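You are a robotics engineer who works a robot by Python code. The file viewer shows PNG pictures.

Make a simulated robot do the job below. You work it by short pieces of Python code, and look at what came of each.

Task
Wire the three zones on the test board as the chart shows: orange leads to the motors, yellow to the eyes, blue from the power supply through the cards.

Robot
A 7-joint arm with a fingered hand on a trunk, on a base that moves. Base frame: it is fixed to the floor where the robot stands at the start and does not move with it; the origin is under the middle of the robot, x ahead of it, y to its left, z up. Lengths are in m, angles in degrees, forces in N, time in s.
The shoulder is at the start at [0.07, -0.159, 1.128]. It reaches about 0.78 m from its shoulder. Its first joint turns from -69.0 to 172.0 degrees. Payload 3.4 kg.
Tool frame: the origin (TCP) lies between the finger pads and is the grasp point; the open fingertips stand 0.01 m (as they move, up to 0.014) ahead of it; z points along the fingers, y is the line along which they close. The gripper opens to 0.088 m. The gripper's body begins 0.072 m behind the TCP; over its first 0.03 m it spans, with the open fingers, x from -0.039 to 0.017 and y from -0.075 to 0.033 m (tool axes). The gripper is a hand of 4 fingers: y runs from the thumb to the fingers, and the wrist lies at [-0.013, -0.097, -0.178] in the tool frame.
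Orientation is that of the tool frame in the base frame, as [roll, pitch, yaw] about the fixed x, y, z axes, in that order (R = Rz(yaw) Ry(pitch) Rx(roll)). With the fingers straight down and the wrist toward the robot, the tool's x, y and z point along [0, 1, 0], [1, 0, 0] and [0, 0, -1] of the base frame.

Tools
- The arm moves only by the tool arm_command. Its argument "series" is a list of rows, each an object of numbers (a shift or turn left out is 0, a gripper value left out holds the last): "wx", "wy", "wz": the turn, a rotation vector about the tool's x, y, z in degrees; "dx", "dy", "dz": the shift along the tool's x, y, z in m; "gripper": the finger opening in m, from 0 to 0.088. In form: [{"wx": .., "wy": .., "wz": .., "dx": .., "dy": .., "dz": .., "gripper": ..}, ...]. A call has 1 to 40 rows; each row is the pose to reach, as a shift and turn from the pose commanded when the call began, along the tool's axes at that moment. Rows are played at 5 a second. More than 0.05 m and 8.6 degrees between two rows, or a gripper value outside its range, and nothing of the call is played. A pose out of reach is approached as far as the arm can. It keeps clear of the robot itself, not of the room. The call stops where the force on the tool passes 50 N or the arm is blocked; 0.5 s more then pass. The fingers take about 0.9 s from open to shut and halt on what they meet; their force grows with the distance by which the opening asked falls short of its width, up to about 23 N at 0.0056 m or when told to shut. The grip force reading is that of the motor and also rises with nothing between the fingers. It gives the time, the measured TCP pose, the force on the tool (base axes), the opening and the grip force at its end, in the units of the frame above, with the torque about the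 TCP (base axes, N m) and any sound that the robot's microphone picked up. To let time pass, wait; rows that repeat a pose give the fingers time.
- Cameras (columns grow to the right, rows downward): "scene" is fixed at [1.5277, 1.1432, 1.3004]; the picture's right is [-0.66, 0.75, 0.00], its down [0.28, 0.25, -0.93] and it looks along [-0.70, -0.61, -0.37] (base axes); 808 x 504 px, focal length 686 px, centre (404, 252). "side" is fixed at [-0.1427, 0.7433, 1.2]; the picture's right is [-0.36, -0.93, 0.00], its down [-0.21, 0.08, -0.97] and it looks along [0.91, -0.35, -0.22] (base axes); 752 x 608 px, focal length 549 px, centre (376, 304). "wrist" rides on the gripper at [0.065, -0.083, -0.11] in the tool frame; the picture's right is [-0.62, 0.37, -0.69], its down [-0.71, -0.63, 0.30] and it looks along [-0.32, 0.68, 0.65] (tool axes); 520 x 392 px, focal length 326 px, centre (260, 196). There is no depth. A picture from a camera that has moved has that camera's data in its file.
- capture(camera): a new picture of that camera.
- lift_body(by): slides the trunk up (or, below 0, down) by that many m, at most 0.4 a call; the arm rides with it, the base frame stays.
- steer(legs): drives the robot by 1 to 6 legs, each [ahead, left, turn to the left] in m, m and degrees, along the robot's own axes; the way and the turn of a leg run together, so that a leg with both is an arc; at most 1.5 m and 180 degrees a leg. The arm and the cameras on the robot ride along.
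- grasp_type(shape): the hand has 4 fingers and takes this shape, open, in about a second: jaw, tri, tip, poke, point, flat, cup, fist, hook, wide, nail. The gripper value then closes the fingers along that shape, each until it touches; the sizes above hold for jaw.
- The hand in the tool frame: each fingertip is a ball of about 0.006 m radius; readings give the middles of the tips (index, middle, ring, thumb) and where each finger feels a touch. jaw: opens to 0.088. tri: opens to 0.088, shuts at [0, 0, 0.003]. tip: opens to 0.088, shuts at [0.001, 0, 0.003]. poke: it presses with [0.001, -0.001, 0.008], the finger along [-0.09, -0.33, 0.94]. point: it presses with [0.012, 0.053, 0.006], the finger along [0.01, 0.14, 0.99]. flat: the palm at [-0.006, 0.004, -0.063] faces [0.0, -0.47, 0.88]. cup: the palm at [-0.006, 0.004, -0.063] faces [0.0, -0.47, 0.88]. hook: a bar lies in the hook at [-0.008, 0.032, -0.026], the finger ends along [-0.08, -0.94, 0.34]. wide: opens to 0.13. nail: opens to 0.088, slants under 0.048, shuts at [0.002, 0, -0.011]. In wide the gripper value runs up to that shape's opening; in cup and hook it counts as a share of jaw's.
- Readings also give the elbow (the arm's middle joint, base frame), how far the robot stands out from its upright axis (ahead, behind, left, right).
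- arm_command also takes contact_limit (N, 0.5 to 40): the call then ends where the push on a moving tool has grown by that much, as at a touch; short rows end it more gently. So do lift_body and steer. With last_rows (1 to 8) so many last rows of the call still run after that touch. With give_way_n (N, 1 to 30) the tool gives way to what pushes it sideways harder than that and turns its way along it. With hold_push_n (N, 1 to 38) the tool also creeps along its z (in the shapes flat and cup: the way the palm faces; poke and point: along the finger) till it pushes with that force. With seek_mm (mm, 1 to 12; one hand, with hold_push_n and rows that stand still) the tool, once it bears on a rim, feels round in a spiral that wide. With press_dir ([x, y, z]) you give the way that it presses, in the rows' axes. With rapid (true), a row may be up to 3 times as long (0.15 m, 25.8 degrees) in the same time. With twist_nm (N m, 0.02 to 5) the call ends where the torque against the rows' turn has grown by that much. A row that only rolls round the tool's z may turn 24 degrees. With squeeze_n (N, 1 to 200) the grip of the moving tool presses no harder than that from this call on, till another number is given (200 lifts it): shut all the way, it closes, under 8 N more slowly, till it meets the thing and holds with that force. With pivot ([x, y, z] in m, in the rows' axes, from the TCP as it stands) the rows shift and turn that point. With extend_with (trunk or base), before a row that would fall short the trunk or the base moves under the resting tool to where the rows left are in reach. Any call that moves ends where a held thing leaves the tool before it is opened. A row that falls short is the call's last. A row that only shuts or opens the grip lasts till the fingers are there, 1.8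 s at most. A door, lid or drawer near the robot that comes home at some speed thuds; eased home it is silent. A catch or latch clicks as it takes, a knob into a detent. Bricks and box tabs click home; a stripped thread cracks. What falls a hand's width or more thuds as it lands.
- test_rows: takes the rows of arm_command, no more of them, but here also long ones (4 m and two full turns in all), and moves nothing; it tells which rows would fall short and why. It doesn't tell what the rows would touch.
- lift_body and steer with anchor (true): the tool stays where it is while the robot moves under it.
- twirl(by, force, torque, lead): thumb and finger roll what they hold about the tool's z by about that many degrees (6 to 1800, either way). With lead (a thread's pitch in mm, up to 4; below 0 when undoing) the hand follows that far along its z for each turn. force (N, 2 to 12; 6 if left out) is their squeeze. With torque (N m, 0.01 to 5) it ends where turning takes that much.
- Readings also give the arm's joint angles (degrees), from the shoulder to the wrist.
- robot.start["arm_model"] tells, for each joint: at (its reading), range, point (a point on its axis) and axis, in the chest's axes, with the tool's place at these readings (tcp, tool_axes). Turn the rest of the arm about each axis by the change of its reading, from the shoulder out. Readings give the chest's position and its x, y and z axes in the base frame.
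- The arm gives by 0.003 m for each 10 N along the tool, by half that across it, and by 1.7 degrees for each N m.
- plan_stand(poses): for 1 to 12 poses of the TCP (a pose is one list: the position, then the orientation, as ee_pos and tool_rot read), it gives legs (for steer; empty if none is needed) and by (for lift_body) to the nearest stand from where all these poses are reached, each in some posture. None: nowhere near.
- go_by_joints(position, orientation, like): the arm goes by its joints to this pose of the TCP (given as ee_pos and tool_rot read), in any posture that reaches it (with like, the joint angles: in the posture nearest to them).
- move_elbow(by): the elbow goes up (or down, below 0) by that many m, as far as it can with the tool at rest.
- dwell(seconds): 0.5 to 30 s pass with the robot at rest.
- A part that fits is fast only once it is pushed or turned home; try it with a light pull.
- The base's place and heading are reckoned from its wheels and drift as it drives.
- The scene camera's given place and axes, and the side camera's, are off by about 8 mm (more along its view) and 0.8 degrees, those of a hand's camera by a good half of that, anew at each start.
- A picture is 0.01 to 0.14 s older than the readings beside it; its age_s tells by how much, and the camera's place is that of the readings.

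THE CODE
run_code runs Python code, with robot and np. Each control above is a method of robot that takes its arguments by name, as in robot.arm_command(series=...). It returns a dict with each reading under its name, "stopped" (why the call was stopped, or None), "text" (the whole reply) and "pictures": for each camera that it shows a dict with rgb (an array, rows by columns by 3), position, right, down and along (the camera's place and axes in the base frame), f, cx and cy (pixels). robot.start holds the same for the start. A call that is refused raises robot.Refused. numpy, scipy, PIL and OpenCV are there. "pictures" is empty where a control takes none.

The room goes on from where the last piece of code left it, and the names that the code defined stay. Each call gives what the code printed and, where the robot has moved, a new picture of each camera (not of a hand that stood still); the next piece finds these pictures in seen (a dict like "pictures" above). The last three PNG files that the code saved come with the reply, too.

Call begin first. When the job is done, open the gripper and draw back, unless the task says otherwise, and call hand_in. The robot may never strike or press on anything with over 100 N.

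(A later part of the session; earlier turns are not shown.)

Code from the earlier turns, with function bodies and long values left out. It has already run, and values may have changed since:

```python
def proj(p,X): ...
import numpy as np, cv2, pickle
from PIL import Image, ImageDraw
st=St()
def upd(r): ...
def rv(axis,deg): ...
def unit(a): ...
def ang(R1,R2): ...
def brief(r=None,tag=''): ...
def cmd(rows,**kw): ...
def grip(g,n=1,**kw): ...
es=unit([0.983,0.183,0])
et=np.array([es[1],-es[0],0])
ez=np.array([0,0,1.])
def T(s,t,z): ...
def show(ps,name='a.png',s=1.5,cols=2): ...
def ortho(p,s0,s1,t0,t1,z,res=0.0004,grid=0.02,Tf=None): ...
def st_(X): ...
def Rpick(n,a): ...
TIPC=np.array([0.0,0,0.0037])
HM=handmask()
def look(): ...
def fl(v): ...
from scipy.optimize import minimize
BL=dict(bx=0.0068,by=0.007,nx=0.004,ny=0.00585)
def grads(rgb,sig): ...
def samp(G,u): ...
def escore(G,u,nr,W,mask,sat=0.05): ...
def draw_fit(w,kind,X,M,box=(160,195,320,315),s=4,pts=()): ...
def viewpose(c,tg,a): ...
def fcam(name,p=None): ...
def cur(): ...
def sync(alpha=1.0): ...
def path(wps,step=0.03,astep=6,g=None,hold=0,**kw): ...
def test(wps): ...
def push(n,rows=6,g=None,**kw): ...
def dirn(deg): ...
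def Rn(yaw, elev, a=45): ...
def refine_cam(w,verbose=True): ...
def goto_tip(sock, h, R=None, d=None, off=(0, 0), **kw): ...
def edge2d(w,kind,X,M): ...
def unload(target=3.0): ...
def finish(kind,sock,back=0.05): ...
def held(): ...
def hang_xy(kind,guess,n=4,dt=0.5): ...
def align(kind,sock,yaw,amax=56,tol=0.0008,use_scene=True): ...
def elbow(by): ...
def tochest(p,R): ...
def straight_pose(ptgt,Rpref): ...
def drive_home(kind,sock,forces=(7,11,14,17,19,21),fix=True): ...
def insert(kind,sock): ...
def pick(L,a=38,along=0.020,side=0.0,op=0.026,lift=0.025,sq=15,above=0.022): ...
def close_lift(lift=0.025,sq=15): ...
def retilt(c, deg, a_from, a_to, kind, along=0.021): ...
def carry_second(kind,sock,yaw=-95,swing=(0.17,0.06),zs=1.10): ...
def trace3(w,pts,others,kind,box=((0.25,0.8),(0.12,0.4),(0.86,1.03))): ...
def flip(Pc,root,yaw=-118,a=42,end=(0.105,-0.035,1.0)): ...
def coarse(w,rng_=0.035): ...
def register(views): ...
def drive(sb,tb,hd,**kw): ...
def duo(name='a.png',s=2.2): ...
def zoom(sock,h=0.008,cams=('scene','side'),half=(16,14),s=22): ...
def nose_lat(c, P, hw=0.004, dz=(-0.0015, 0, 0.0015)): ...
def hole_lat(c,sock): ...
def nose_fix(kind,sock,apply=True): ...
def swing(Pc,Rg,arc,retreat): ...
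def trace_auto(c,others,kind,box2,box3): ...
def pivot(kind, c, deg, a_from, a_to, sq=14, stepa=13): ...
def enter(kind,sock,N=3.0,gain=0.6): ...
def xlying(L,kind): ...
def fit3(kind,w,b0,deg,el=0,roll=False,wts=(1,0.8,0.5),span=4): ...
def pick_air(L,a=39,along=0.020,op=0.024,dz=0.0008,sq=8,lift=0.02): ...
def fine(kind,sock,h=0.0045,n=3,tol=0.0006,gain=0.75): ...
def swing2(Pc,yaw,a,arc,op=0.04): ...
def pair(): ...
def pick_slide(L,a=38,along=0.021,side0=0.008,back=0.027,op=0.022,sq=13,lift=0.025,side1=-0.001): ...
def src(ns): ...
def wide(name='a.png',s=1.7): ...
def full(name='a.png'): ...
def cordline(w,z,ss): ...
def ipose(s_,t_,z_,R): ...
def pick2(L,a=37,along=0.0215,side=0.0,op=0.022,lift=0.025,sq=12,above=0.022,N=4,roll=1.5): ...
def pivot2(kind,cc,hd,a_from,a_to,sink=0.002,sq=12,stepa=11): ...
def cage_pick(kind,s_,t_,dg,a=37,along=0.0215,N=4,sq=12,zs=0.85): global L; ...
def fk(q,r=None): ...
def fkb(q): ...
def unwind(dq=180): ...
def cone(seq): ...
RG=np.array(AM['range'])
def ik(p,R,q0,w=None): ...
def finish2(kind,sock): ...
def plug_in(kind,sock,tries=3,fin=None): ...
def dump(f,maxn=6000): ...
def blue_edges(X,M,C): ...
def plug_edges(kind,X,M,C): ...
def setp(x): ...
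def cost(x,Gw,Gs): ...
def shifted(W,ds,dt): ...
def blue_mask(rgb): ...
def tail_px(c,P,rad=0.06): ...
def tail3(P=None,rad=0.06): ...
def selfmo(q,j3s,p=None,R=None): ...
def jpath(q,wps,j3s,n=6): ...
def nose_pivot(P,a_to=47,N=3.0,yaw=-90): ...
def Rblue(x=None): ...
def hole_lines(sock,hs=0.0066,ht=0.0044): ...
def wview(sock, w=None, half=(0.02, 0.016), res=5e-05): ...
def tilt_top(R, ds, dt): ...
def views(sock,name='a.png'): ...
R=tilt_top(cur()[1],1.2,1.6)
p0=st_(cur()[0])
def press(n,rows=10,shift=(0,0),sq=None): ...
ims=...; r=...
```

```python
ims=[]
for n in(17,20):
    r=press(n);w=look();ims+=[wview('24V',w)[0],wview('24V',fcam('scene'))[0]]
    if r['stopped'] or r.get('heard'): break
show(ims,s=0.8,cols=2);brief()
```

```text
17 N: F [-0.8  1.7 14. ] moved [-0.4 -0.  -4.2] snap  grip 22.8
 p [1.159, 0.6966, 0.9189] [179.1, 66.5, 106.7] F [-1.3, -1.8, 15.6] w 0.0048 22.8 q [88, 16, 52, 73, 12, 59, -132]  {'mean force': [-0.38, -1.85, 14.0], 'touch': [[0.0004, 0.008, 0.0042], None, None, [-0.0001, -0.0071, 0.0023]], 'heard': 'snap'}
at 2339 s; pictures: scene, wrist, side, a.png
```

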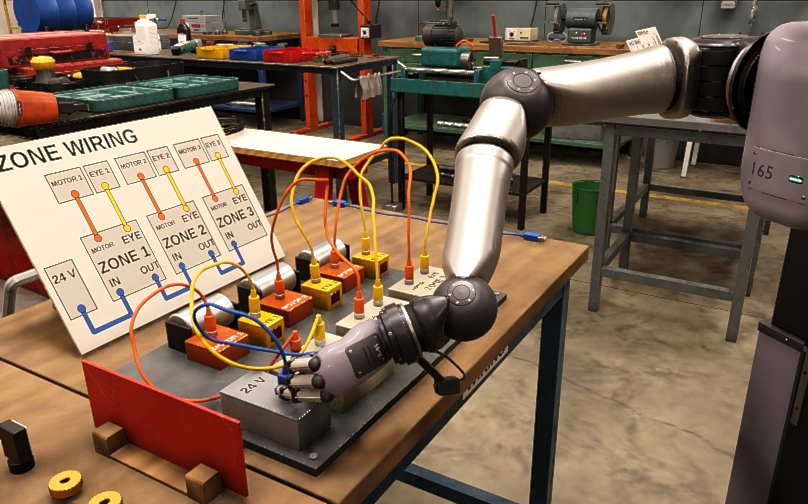

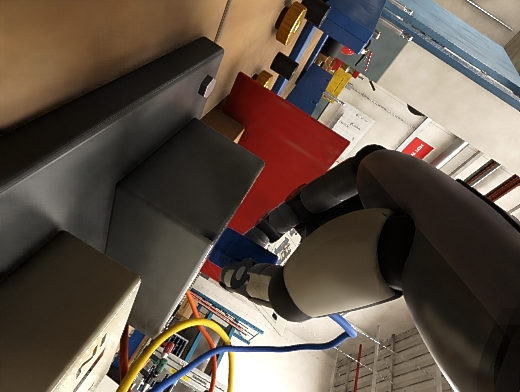

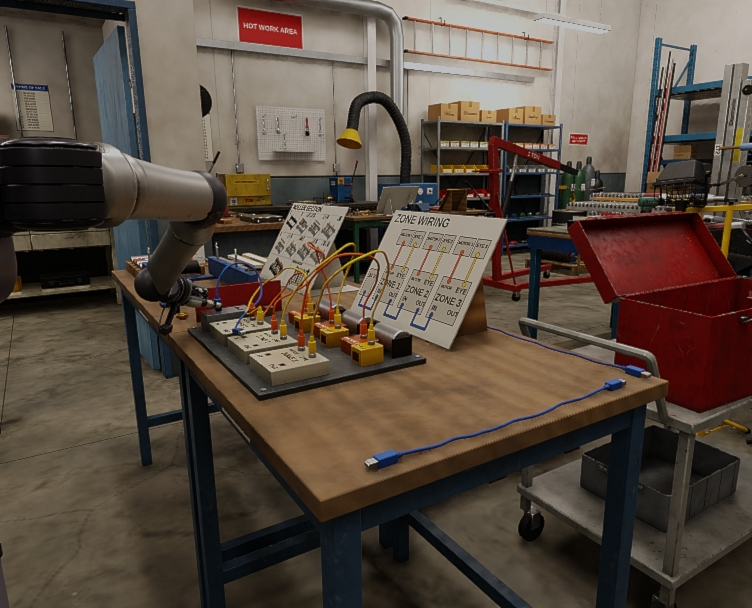

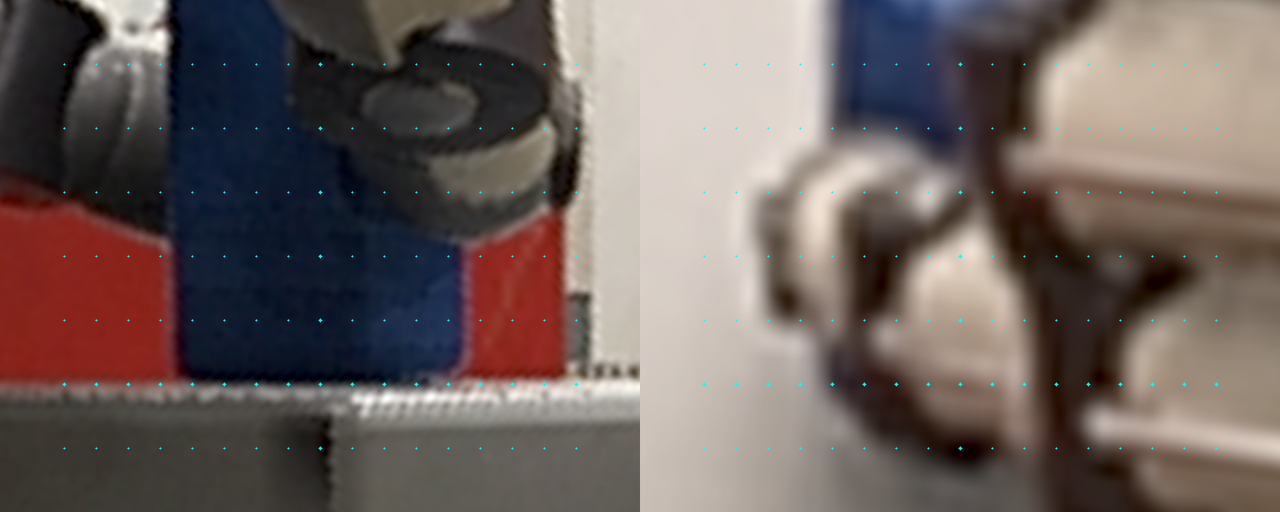

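```python
im=finish('b','24V');brief();Image.fromarray(im).save('a.png');duo('b.png')
```

```text
standing 24V lean [3.7 8.6] gap mm 0.6 [-0.8  0.4] 51
 p [1.143, 0.7531, 0.9786] [-179.5, 66.0, 108.2] F [-0.1, 0.2, -0.2] w 0.0264 0.0 q [99, 15, 54, 89, 21, 70, -136]
at 2348 s; pictures: scene, wrist, side, a.png, b.png
```

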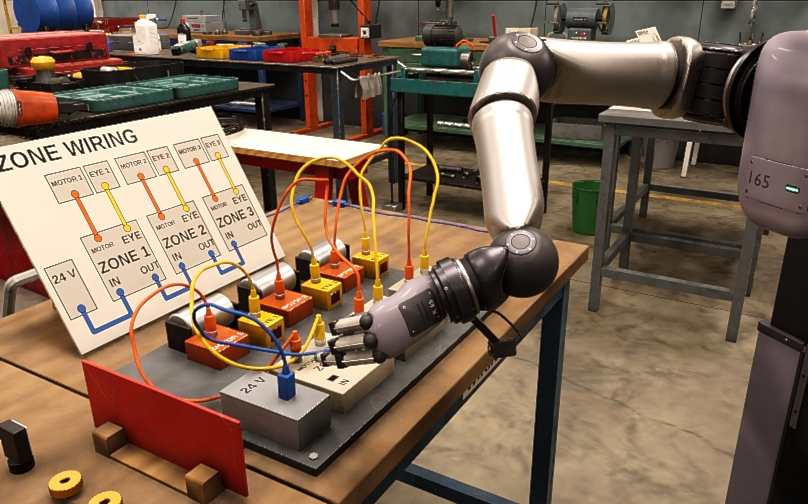

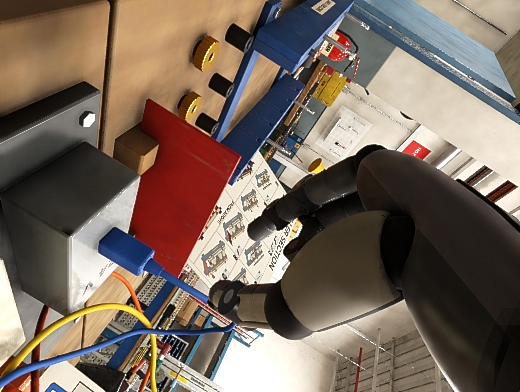

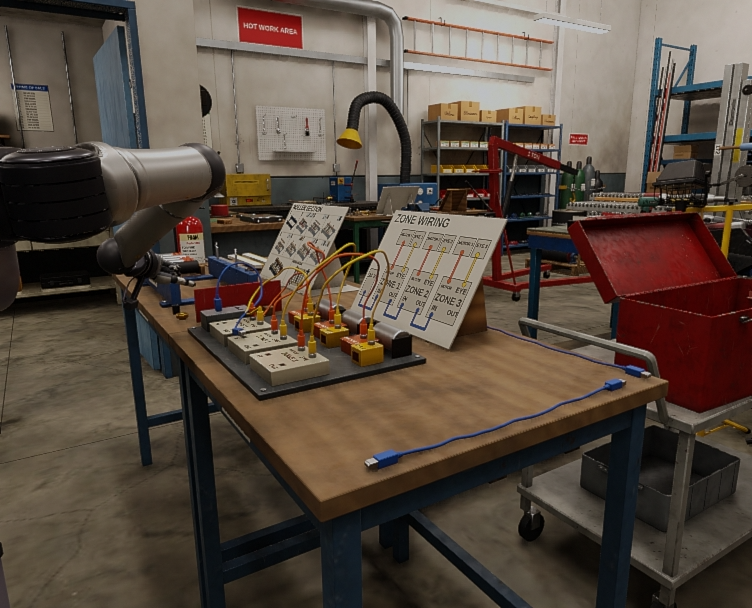

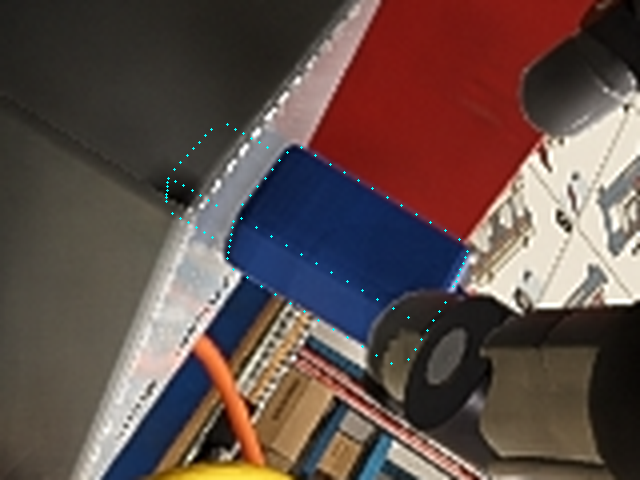

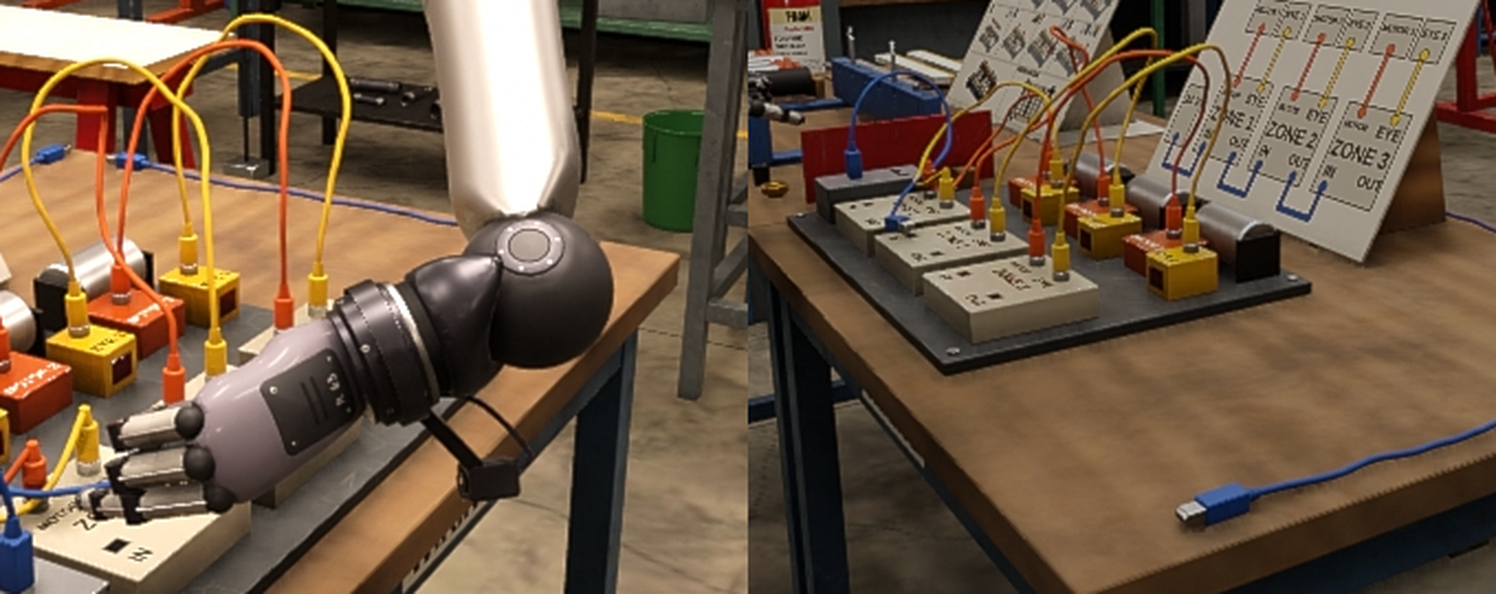

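```python
pp,RR=viewpose((0.52,-0.01,1.10),(0.575,0.085,0.89),55);print(np.round(st_(pp),3),np.round(np.array([es,et,ez])@RR,2).tolist())
W=[(T(0.70,0.02,1.02),Rn(-90,-90,35)),(pp,RR)];tx=test(W);print(tx)
if tx=='ok':
    path(W,hold=2);brief();w=refine_cam(look());wv=w
    L=fit3('b',w,(0.548,0.073,0.899),-168,8,roll=0)
    print({k:v for k,v in L.items() if k in('x','score')},np.round(st_(L['X']),4),np.round(np.array([es,et,ez])@L['n'],3));Image.fromarray(L['im']).save('a.png')
    Image.fromarray(ortho(w,0.50,0.72,0.03,0.18,0.897,0.00025,0.01)).save('b.png')
```

```text
[0.535 0.069 0.971] [[-0.17, 0.81, -0.57], [-0.98, -0.07, 0.2], [-0.12, -0.59, -0.8]]
would fall short: row 2 (row 2: joint 7 at its end (1 is at the shoulder); short by 0.049 m and 13.0 degrees; another posture of the arm reaches the last pose; with extend_with the robot looks for a place from which the rows are in reach)
at 2348 s; pictures: scene, wrist, side
```

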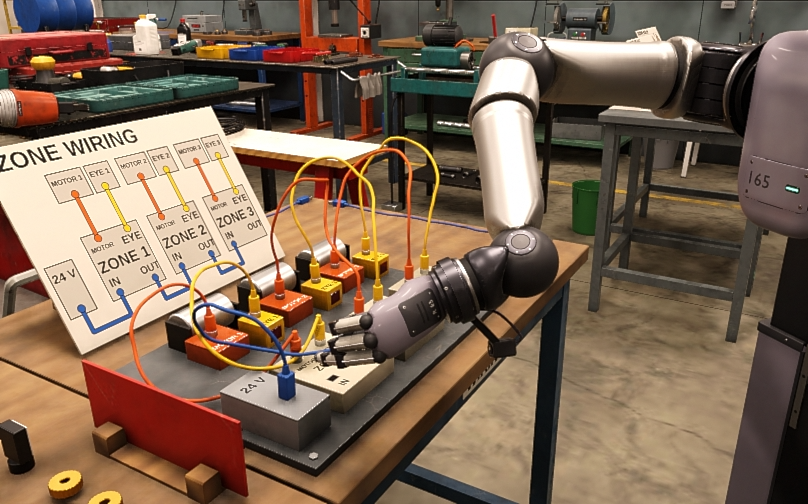

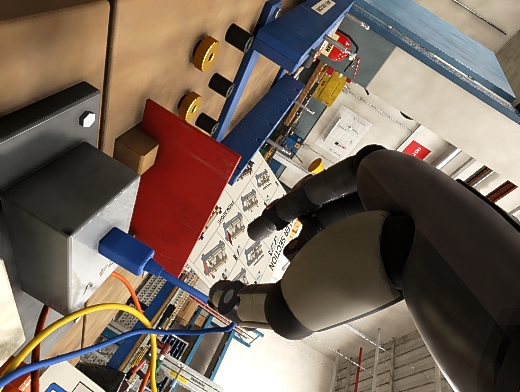

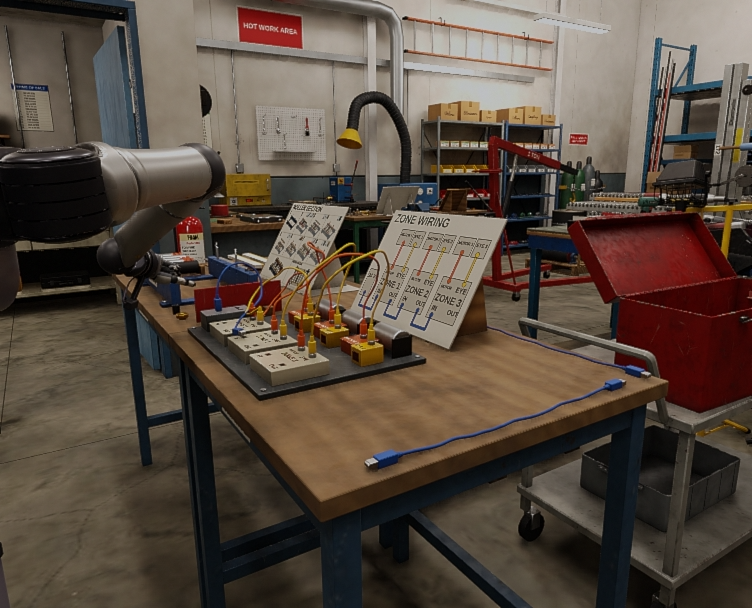

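```python
q=np.array(st.r['joint angles']);print(st.r['trunk travel left (down, up)'])
Rq=Rpick(dirn(-170),65);Pq=T(0.568,0.076,0.90)
def sols(p,R,j3s=(60,30,0,-30,-60)):
    for j3 in j3s:
        out=[]
        for q0 in([130,10,j3,90,60,-60,-100],[130,10,j3,90,-60,60,-40],[130,10,j3,90,120,60,-170],[130,10,j3,90,0,-60,0]):
            qq=ik(p,R,np.array(q0,float),w=lambda x:np.array([x[2]-j3]));pp,RR=fkb(qq)
            if np.linalg.norm(pp-p)<0.002:
                qq=(qq+180)%360-180
                if np.all(qq>RG[:,0])&np.all(qq<RG[:,1]) and not any(np.abs(qq-o).max()<2 for o in out): out.append(qq)
        print(j3,[np.round(o).astype(int).tolist() for o in out])
print('pick');sols(Pq,Rq)
print('ins');sols(T(0.668,0.081,0.915),Rn(-90,-90,68))
print('mid');sols(T(0.60,0.05,0.97),Rpick(dirn(-110),90))
```

```text
[-0.823, 0.017]
pick
60 []
30 []
0 []
-30 []
-60 []
ins
60 [[84, 30, 60, 93, 3, 73, -137]]
30 [[103, 12, 30, 93, 19, 69, -112], [103, 12, 30, 93, -161, -69, 68]]
0 [[112, -19, 0, 93, 35, 54, -81]]
-30 []
-60 []
mid
60 [[106, 53, 60, 91, -59, -40, -36], [106, 53, 60, 91, 121, 40, 144]]
30 [[124, 41, 30, 91, -23, -29, -58], [124, 41, 30, 91, 157, 29, 122]]
0 [[132, 15, 0, 91, 46, -35, -107], [132, 15, 0, 91, -134, 35, 73]]
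-30 [[124, -15, -30, 91, 88, -62, -122], [124, -15, -30, 91, -92, 62, 58]]
-60 []
at 2348 s; pictures: none, as the robot has not moved
```

```python
def allsols(p,R,j3s=(90,60,30,0,-30,-60),marg=3):
    out=[]
    for j3 in j3s:
        for q0 in([120,20,j3,60,60,-60,-100],[120,20,j3,60,-60,60,-40],[120,20,j3,60,-60,-60,0],[120,20,j3,60,60,60,60]):
            qq=ik(p,R,np.array(q0,float),w=lambda x:np.array([x[2]-j3]));pp,RR=fkb(qq)
            if np.linalg.norm(pp-p)<0.002 and ang(RR,R)<1:
                qq=(qq+180)%360-180
                if np.all(qq>RG[:,0]+marg)&np.all(qq<RG[:,1]-marg) and not any(np.abs(qq-o).max()<2 for o in out): out.append(qq)
    return out
for hd,a in((-170,65),(-170,75),(-170,90),(-150,70)):
    for ds,dz in((0,0),(0,-0.1),(0.03,-0.1),(0.06,0),(0.06,-0.1)):
        o=allsols(Pq-ds*es-dz*ez,Rpick(dirn(hd),a),j3s=(30,0,-30));print(hd,a,ds,dz,[np.round(x).astype(int).tolist() for x in o if x[5]<0])
print(np.round(st_(np.array(st.r['chest position'])),3))
```

```text
-170 65 0 0 []
-170 65 0 -0.1 []
-170 65 0.03 -0.1 []
-170 65 0.06 0 [[90, 20, 30, 30, -13, -102, -115], [92, 12, 0, 30, 15, -102, -122], [90, 4, -30, 30, 44, -106, -130]]
-170 65 0.06 -0.1 [[106, 24, 30, 44, -14, -105, -108], [109, 13, 0, 44, 12, -105, -120], [106, 1, -30, 44, 39, -110, -131]]
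-170 75 0 0 []
-170 75 0 -0.1 [[100, 17, 30, 28, -7, -106, -113], [102, 9, 0, 28, 21, -107, -120], [100, 2, -30, 28, 49, -111, -126]]
-170 75 0.03 -0.1 [[108, 24, 30, 46, -11, -98, -112], [112, 12, 0, 46, 17, -99, -124], [108, 0, -30, 46, 45, -105, -135]]
-170 75 0.06 0 [[99, 28, 30, 50, -14, -87, -118], [103, 15, 0, 50, 16, -88, -131], [99, 1, -30, 50, 46, -95, -143]]
-170 75 0.06 -0.1 [[113, 31, 30, 57, -15, -94, -112], [118, 16, 0, 57, 13, -94, -127], [113, 0, -30, 57, 42, -101, -141]]
-170 90 0 0 [[100, 26, 30, 49, -6, -78, -126], [103, 13, 0, 49, 25, -80, -139], [100, 0, -30, 49, 57, -89, -149]]
-170 90 0 -0.1 [[113, 28, 30, 56, -8, -84, -120], [118, 14, 0, 56, 22, -86, -134], [113, -2, -30, 56, 53, -95, -146]]
-170 90 0.03 -0.1 [[118, 35, 30, 65, -12, -81, -119], [123, 17, 0, 65, 19, -82, -136], [118, -2, -30, 65, 50, -93, -152]]
-170 90 0.06 0 [[107, 38, 30, 67, -15, -71, -126], [113, 21, 0, 67, 19, -72, -144], [107, 0, -30, 67, 54, -84, -161]]
-170 90 0.06 -0.1 [[122, 41, 30, 72, -17, -80, -118], [128, 22, 0, 72, 14, -79, -137], [122, 0, -30, 72, 48, -90, -156]]
-150 70 0 0 [[82, 15, 30, 11, 2, -100, -101], [83, 12, 0, 11, 31, -101, -104], [82, 9, -30, 11, 61, -103, -106]]
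-150 70 0 -0.1 [[103, 22, 30, 35, -2, -97, -95], [105, 13, 0, 35, 26, -99, -104], [103, 3, -30, 35, 55, -105, -111]]
-150 70 0.03 -0.1 [[109, 29, 30, 50, -6, -92, -95], [113, 16, 0, 50, 22, -93, -108], [109, 2, -30, 50, 52, -102, -119]]
-150 70 0.06 0 [[99, 32, 30, 52, -8, -82, -103], [103, 19, 0, 52, 22, -84, -116], [99, 4, -30, 52, 54, -93, -127]]
-150 70 0.06 -0.1 [[114, 35, 30, 59, -11, -88, -95], [119, 20, 0, 59, 18, -89, -110], [114, 3, -30, 59, 48, -99, -125]]
[ 0.252 -0.395  1.191]
at 2348 s; pictures: none, as the robot has not moved
```

```python
r=path([(T(0.72,0.01,1.02),Rn(-90,-90,45))],hold=1);elbow(0.3);sync();brief()
def sh3(W,ds,dt,dz): return [(p-ds*es-dt*et-dz*ez,R) for p,R in W]
for ds,dz in((0.0,0),(0.05,0),(0.05,-0.06),(0.07,0),(0.07,-0.06)):
    Rq=Rpick(dirn(-170),66)
    W=[(T(0.62,0.02,1.03),Rpick(dirn(-100),90)),(T(0.59,0.07,0.97),Rq),(T(0.568,0.076,0.897),Rq),(T(0.575,0.07,0.94),Rpick(dirn(-110),70)),(T(0.63,0.07,0.98),Rn(-90,-45,68)),(T(0.668,0.081,0.96),Rn(-90,-90,68)),(T(0.668,0.081,0.905),Rn(-90,-90,68))]
    print(ds,dz,test(sh3(W,ds,0,dz))[:200].strip())
```

```text
elbow [0.7912, 0.852, 1.3606] [135, -11, 17, 94, 61, 28, -104] 
 p [1.1231, 0.7693, 1.0207] [-179.9, 44.8, 104.1] F [-0.7, -0.1, 0.2] w 0.0264 0.0 q [135, -12, 18, 95, 61, 29, -105]  {'out of reach, approached as far as the arm can': 'row 1'}
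0.0 0 would fall short: row 2, 3, 4 (row 2: the arm is stretched; short by 0.015 m and 13.0 degrees; another posture of the arm reaches the last pose; with extend_with the robot looks for a place from which
0.05 0 ok
0.05 -0.06 ok
0.07 0 ok
0.07 -0.06 ok
at 2351 s; pictures: scene, wrist, side
```

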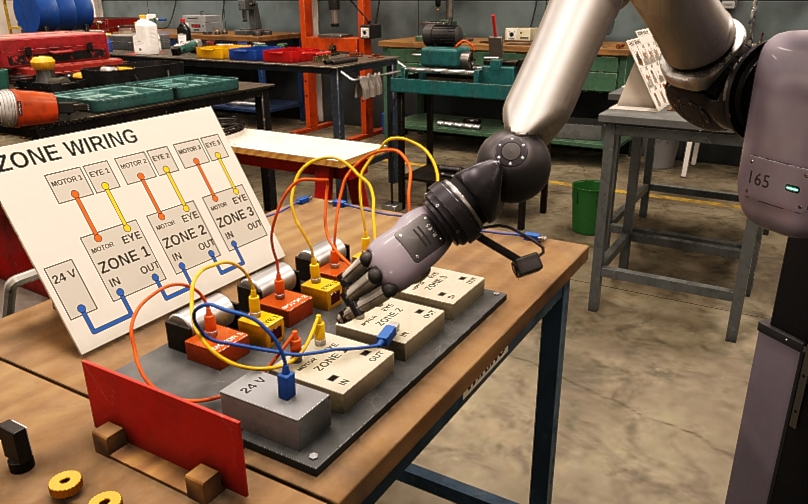

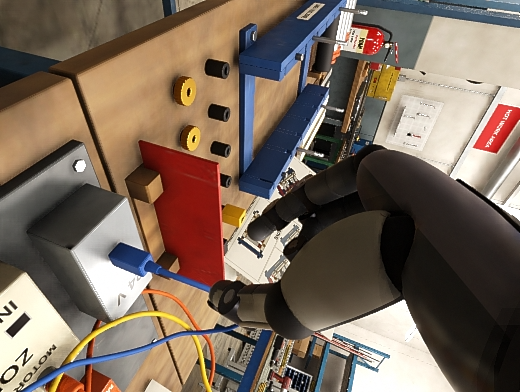

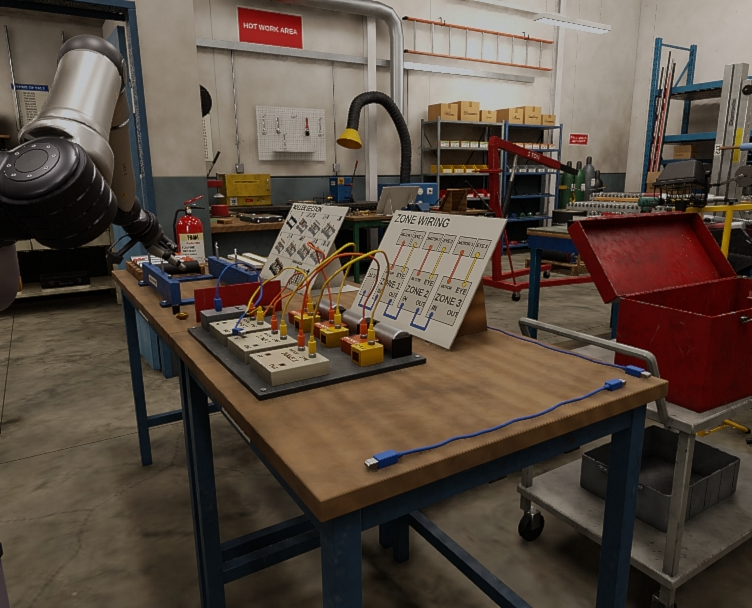

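```python
r=path([(T(0.67,0.01,1.08),Rn(-90,-80,45))],hold=1)
drive(0.315,-0.398,-36.5)
upd(robot.lift_body(by=-0.03));sync();brief();print(st.r['trunk travel left (down, up)'])
V=[((0.55,-0.01,1.15),(0.62,0.13,0.89)),((0.47,-0.01,1.15),(0.56,0.13,0.89))]
for c,tg in V:
    pp,RR=viewpose(c,tg,55);print(np.round(st_(pp),3),test([(T(0.66,0.02,1.06),Rpick(dirn(-100),95)),(pp,RR)])[:200])
```

```text
base [  0.315  -0.395 -36.576] None
 p [1.1371, 0.7708, 1.0501] [179.7, 35.1, 103.9] F [-0.6, -0.4, -0.3] w 0.0264 0.1 q [151, -6, 14, 106, 74, 14, -114]  
[-0.783, 0.057]
[0.565 0.078 1.027] ok
[0.495 0.078 1.028] ok
at 2355 s; pictures: scene, wrist, side
```

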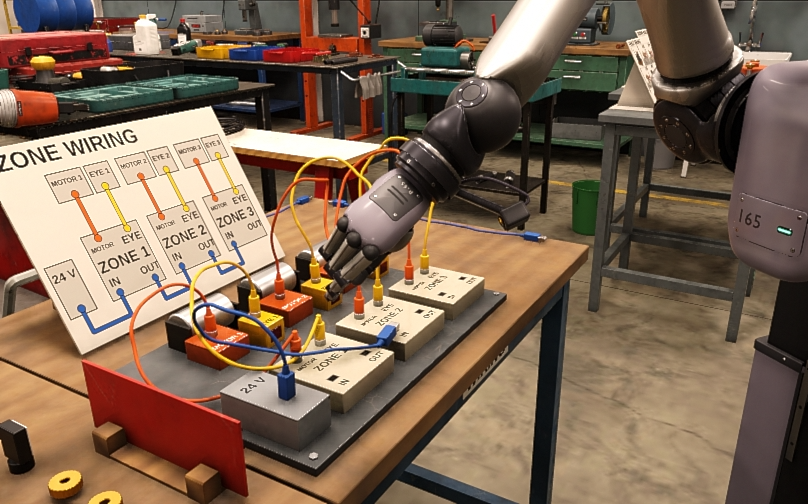

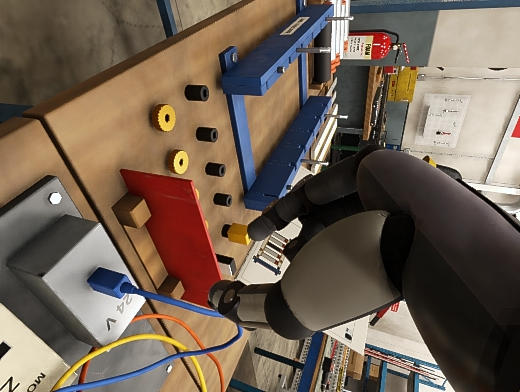

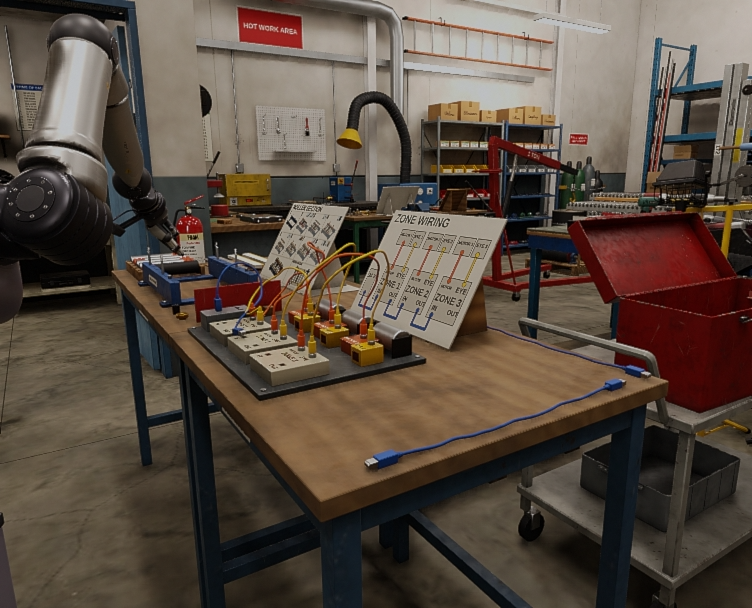

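```python
r=path([(T(0.66,0.02,1.06),Rpick(dirn(-100),95))],hold=0);brief()
register([((0.55,-0.02,1.15),(0.62,0.12,0.89)),((0.47,-0.02,1.15),(0.56,0.12,0.89))]);brief()
w=refine_cam(look());wv=w
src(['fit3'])
Image.fromarray(ortho(w,0.50,0.72,0.03,0.18,0.897,0.00025,0.01)).save('b.png')
```

```text
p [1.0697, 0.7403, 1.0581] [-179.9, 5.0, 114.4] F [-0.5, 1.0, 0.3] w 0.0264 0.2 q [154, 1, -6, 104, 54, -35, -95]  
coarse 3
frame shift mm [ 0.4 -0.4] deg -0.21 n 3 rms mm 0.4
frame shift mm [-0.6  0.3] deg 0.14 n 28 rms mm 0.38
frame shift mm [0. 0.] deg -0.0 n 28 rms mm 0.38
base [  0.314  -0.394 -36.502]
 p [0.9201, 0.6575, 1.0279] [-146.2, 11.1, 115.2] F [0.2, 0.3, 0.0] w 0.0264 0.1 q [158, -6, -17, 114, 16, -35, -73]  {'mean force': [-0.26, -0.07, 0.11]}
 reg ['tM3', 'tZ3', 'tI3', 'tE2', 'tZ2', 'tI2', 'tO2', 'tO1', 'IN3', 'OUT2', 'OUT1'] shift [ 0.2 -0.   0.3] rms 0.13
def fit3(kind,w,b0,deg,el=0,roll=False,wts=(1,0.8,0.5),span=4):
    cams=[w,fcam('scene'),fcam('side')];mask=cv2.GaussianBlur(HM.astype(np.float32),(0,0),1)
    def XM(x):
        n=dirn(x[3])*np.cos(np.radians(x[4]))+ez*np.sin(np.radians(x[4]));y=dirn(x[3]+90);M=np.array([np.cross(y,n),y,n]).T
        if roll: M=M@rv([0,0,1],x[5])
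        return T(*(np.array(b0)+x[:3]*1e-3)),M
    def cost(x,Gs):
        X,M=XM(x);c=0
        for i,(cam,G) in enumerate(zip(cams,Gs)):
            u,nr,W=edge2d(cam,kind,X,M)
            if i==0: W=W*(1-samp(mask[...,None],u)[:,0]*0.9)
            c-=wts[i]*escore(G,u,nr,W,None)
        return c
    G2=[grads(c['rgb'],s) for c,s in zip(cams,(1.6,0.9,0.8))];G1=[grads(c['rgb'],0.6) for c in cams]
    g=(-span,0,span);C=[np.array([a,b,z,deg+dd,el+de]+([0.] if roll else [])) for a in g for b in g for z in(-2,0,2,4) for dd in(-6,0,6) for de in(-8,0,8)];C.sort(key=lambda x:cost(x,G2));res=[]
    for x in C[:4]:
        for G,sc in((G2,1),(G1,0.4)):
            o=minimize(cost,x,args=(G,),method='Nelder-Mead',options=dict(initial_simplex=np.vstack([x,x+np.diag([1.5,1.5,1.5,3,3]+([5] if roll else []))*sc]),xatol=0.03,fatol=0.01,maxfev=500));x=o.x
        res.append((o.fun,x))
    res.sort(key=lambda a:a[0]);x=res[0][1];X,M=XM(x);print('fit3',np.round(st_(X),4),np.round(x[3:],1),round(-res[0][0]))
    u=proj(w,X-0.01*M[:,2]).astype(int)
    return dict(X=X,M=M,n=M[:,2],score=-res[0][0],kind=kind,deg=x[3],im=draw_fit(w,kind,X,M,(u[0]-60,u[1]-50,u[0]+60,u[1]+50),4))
at 2361 s; pictures: scene, wrist, side, b.png
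```

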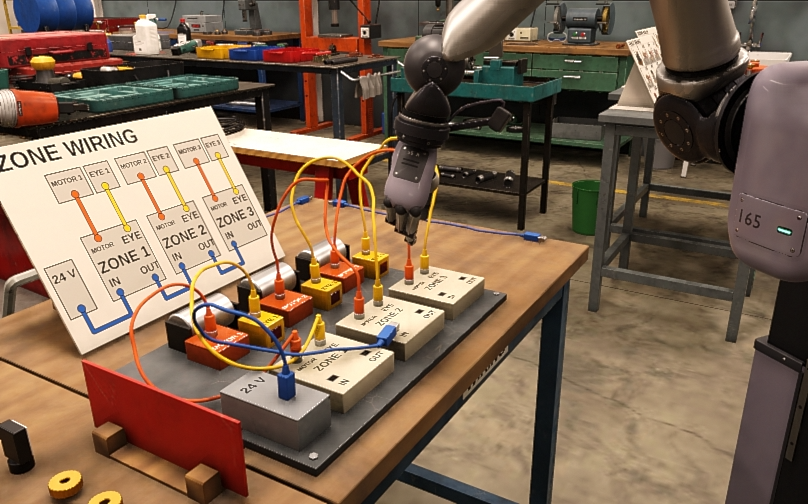

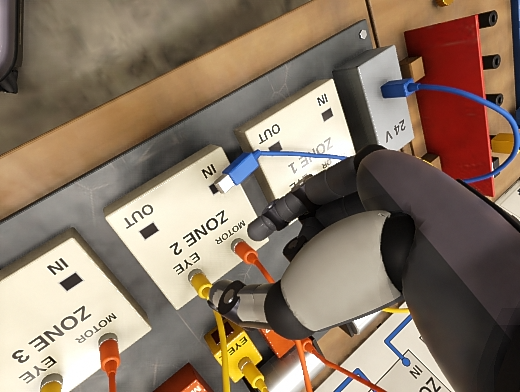

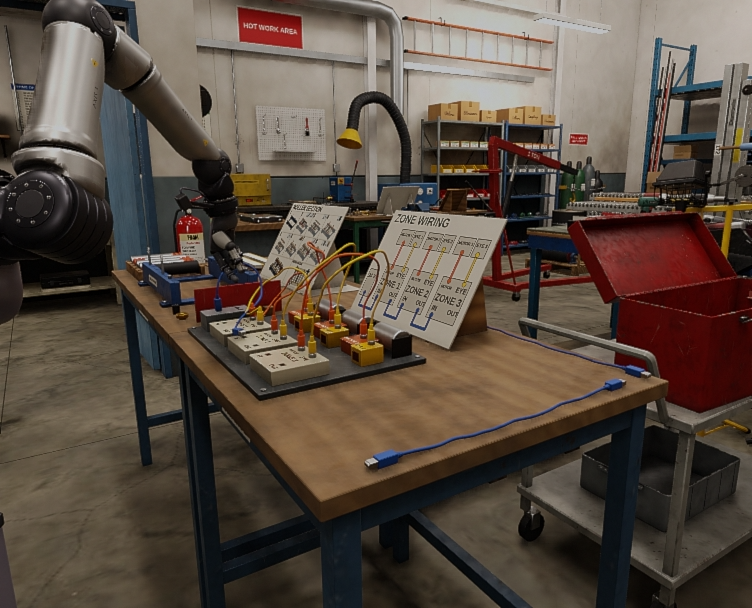

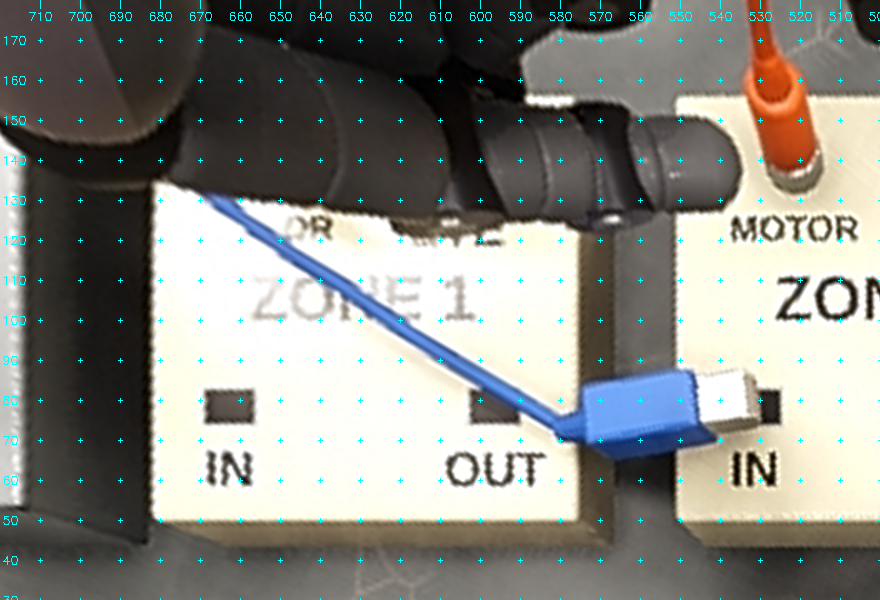

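```python
L=fit3('b',wv,(0.545,0.076,0.900),176,14,roll=True,span=3);print(np.round(np.array([es,et,ez])@L['M'],3))
c=fcam('scene');u=proj(c,L['X']).astype(int)
show([L['im'],draw_fit(c,'b',L['X'],L['M'],(u[0]-30,u[1]-20,u[0]+18,u[1]+20),10)],s=1.5)
```

```text
fit3 [0.5441 0.0788 0.8956] [170.3  -0.7  -3.5] 194
[[-0.001 -0.17  -0.986]
 [ 0.063 -0.984  0.169]
 [ 0.998  0.062 -0.012]]
at 2361 s; pictures: a.png
```

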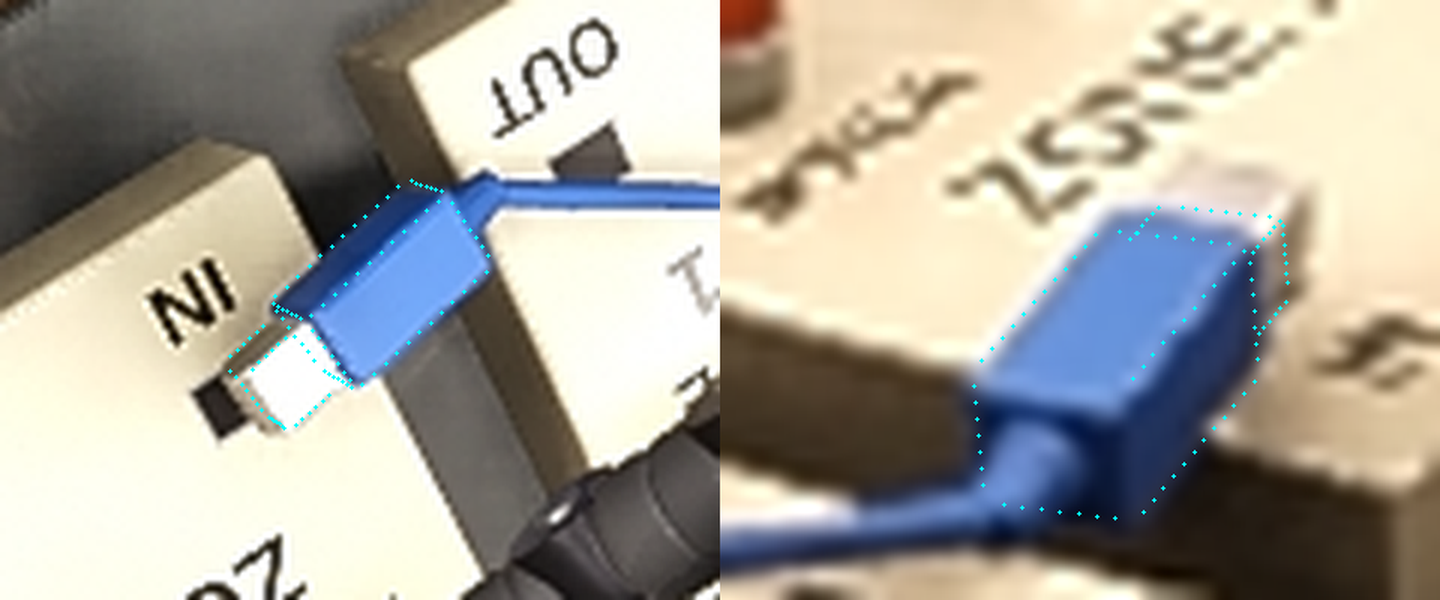

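```python
def fit3b(kind,w,b0,deg,els,wts=(1,1,0.3),roll=0.):
    cams=[w,fcam('scene'),fcam('side')];mask=cv2.GaussianBlur(HM.astype(np.float32),(0,0),1);res=[]
    G2=[grads(c['rgb'],s) for c,s in zip(cams,(1.3,0.9,0.8))];G1=[grads(c['rgb'],0.6) for c in cams]
    def XM(x,el):
        n=dirn(x[3])*np.cos(np.radians(el))+ez*np.sin(np.radians(el));y=dirn(x[3]+90);M=np.array([np.cross(y,n),y,n]).T@rv([0,0,1],x[4])
        return T(*(np.array(b0)+x[:3]*1e-3))+0.014*n,M
    def cost(x,el,Gs):
        X,M=XM(x,el);c=0.5*((x[4]-roll)/5)**2
        for i,(cam,G) in enumerate(zip(cams,Gs)):
            if not wts[i]: continue
            u,nr,W=edge2d(cam,kind,X,M)
            if i==0: W=W*(1-samp(mask[...,None],u)[:,0]*0.9)
            c-=wts[i]*escore(G,u,nr,W,None)
        return c
    for el in els:
        C=[np.array([a,b,z,deg+dd,roll]) for a in(-2,0,2) for b in(-2,0,2) for z in(-1.5,0,1.5) for dd in(-5,0,5)];C.sort(key=lambda x:cost(x,el,G2));x=C[0]
        for G,sc in((G2,1),(G1,0.4)):
            o=minimize(cost,x,args=(el,G),method='Nelder-Mead',options=dict(initial_simplex=np.vstack([x,x+np.diag([1,1,1,3,3])*sc]),xatol=0.03,fatol=0.01,maxfev=400));x=o.x
        print(el,np.round(x,1),round(-o.fun));res.append((o.fun,x,el))
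    res.sort(key=lambda a:a[0]);f,x,el=res[0];X,M=XM(x,el);u=proj(w,X-0.01*M[:,2]).astype(int);v=proj(cams[1],X-0.01*M[:,2]).astype(int)
    im=np.hstack([draw_fit(w,kind,X,M,(u[0]-60,u[1]-50,u[0]+60,u[1]+50),5),draw_fit(cams[1],kind,X,M,(v[0]-25,v[1]-25,v[0]+25,v[1]+25),10)])
    return dict(X=X,M=M,n=M[:,2],score=-f,kind=kind,deg=x[3],el=el,im=im)
L=fit3b('b',wv,(0.559,0.076,0.8955),173,(0,4,8,12,16,20));Image.fromarray(L['im']).save('a.png');print(np.round(st_(L['X']),4))
```

```text
0 [ -1.2   0.5   0.2 170.5  -2.9] 195
4 [ -1.4   1.   -0.8 172.6  -2.3] 188
8 [ -3.    1.4  -0.7 174.6   0.2] 187
12 [ -1.5   0.6   0.2 176.9   0.7] 181
16 [ -1.5   1.   -0.5 179.    1.1] 175
20 [ -1.4   1.1  -0.9 180.2  -0.5] 162
[0.544  0.0788 0.8957]
at 2361 s; pictures: a.png
```

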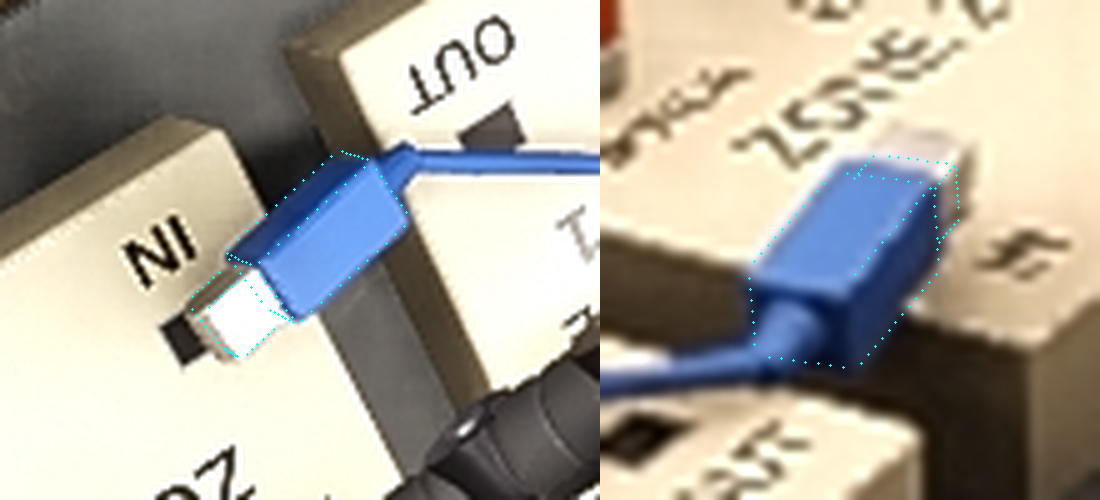

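```python
c=fcam('scene');Xc=L['X']-0.01*L['M'][:,2];u=proj(wv,Xc).astype(int);v=proj(c,Xc).astype(int)
def triw(w,a,c,b):
    A_=[];B_=[]
    for cam,p in((w,a),(c,b)):
        d=unit(np.array(cam['along'])+np.array(cam['right'])*(p[0]-cam['cx'])/cam['f']+np.array(cam['down'])*(p[1]-cam['cy'])/cam['f']);P=np.eye(3)-np.outer(d,d);A_.append(P);B_.append(P@cam['position'])
    X=np.linalg.lstsq(np.vstack(A_),np.concatenate(B_),rcond=None)[0];return X,np.linalg.norm(np.vstack(A_)@X-np.concatenate(B_))
Cn=[]
for a,b in(((295,317),(838,158)),((261,265),(937,170)),((410,218),(750,280)),((378,168),(845,296))):
    X,e=triw(wv,np.array(a)/5+u-[60,50],c,(np.array(b)-[600,0])/10+v-25);Cn.append(X);print(np.round(st_(X),4),round(e*1e3,1))
n=unit(Cn[0]+Cn[1]-Cn[2]-Cn[3]);nb=np.array([es,et,ez])@n;print(nb,np.degrees(np.arcsin(nb[2])),np.degrees(np.arctan2(nb[1],nb[0])))
```

```text
[0.5455 0.0844 0.9035] 1.2
[0.5437 0.0715 0.9048] 0.2
[0.5736 0.0811 0.9002] 0.3
[0.5716 0.0689 0.9006] 1.4
[-0.9857  0.1045  0.1326] 7.618173150436468 173.94928581550326
at 2361 s; pictures: none, as the robot has not moved
```

```python
nn=dirn(174)*np.cos(np.radians(7.6))+ez*np.sin(np.radians(7.6));y=dirn(174+90);M=np.array([np.cross(y,nn),y,nn]).T
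L=dict(X=T(0.5455,0.078,0.898),n=nn,M=M,kind='b')
R=Rpick(dirn(174),59);c=L['X']-0.021*nn
W=[(T(0.55,0.06,1.02),Rpick(dirn(-130),85)),(T(0.575,0.07,0.97),Rpick(dirn(-170),68)),(c-R@TIPC+0.035*ez,R)];tx=test(W+[(c-R@TIPC,R)]);print(tx)
if tx=='ok':
    grip(0.024);r=path(W,hold=2,contact_limit=None) if False else path(W,hold=2);brief()
    w0=look();w=refine_cam(w0);print('tool offset',np.round((st_(w['tool'][0])-st_(w0['tool'][0]))*1e3,1))
    u=proj(w,c).astype(int);Image.fromarray(draw_fit(w,'b',L['X'],L['M'],(u[0]-90,u[1]-70,u[0]+90,u[1]+70),5)).save('a.png');duo('b.png')
```

```text
ok
 p [0.9927, 0.6659, 0.9309] [-180.0, -31.1, -160.0] F [0.0, 0.4, 0.1] w 0.023 0.1 q [98, 10, 9, 32, -4, -113, -126]  {'mean force': [-0.1, 0.11, 0.28]}
 reg ['tI3', 'tM2', 'tZ2', 'tO2', 'OUT2'] shift [-0.  -0.2  0.7] rms 0.21
tool offset [-0.  -0.2  0.7]
at 2367 s; pictures: scene, wrist, side, a.png, b.png
```

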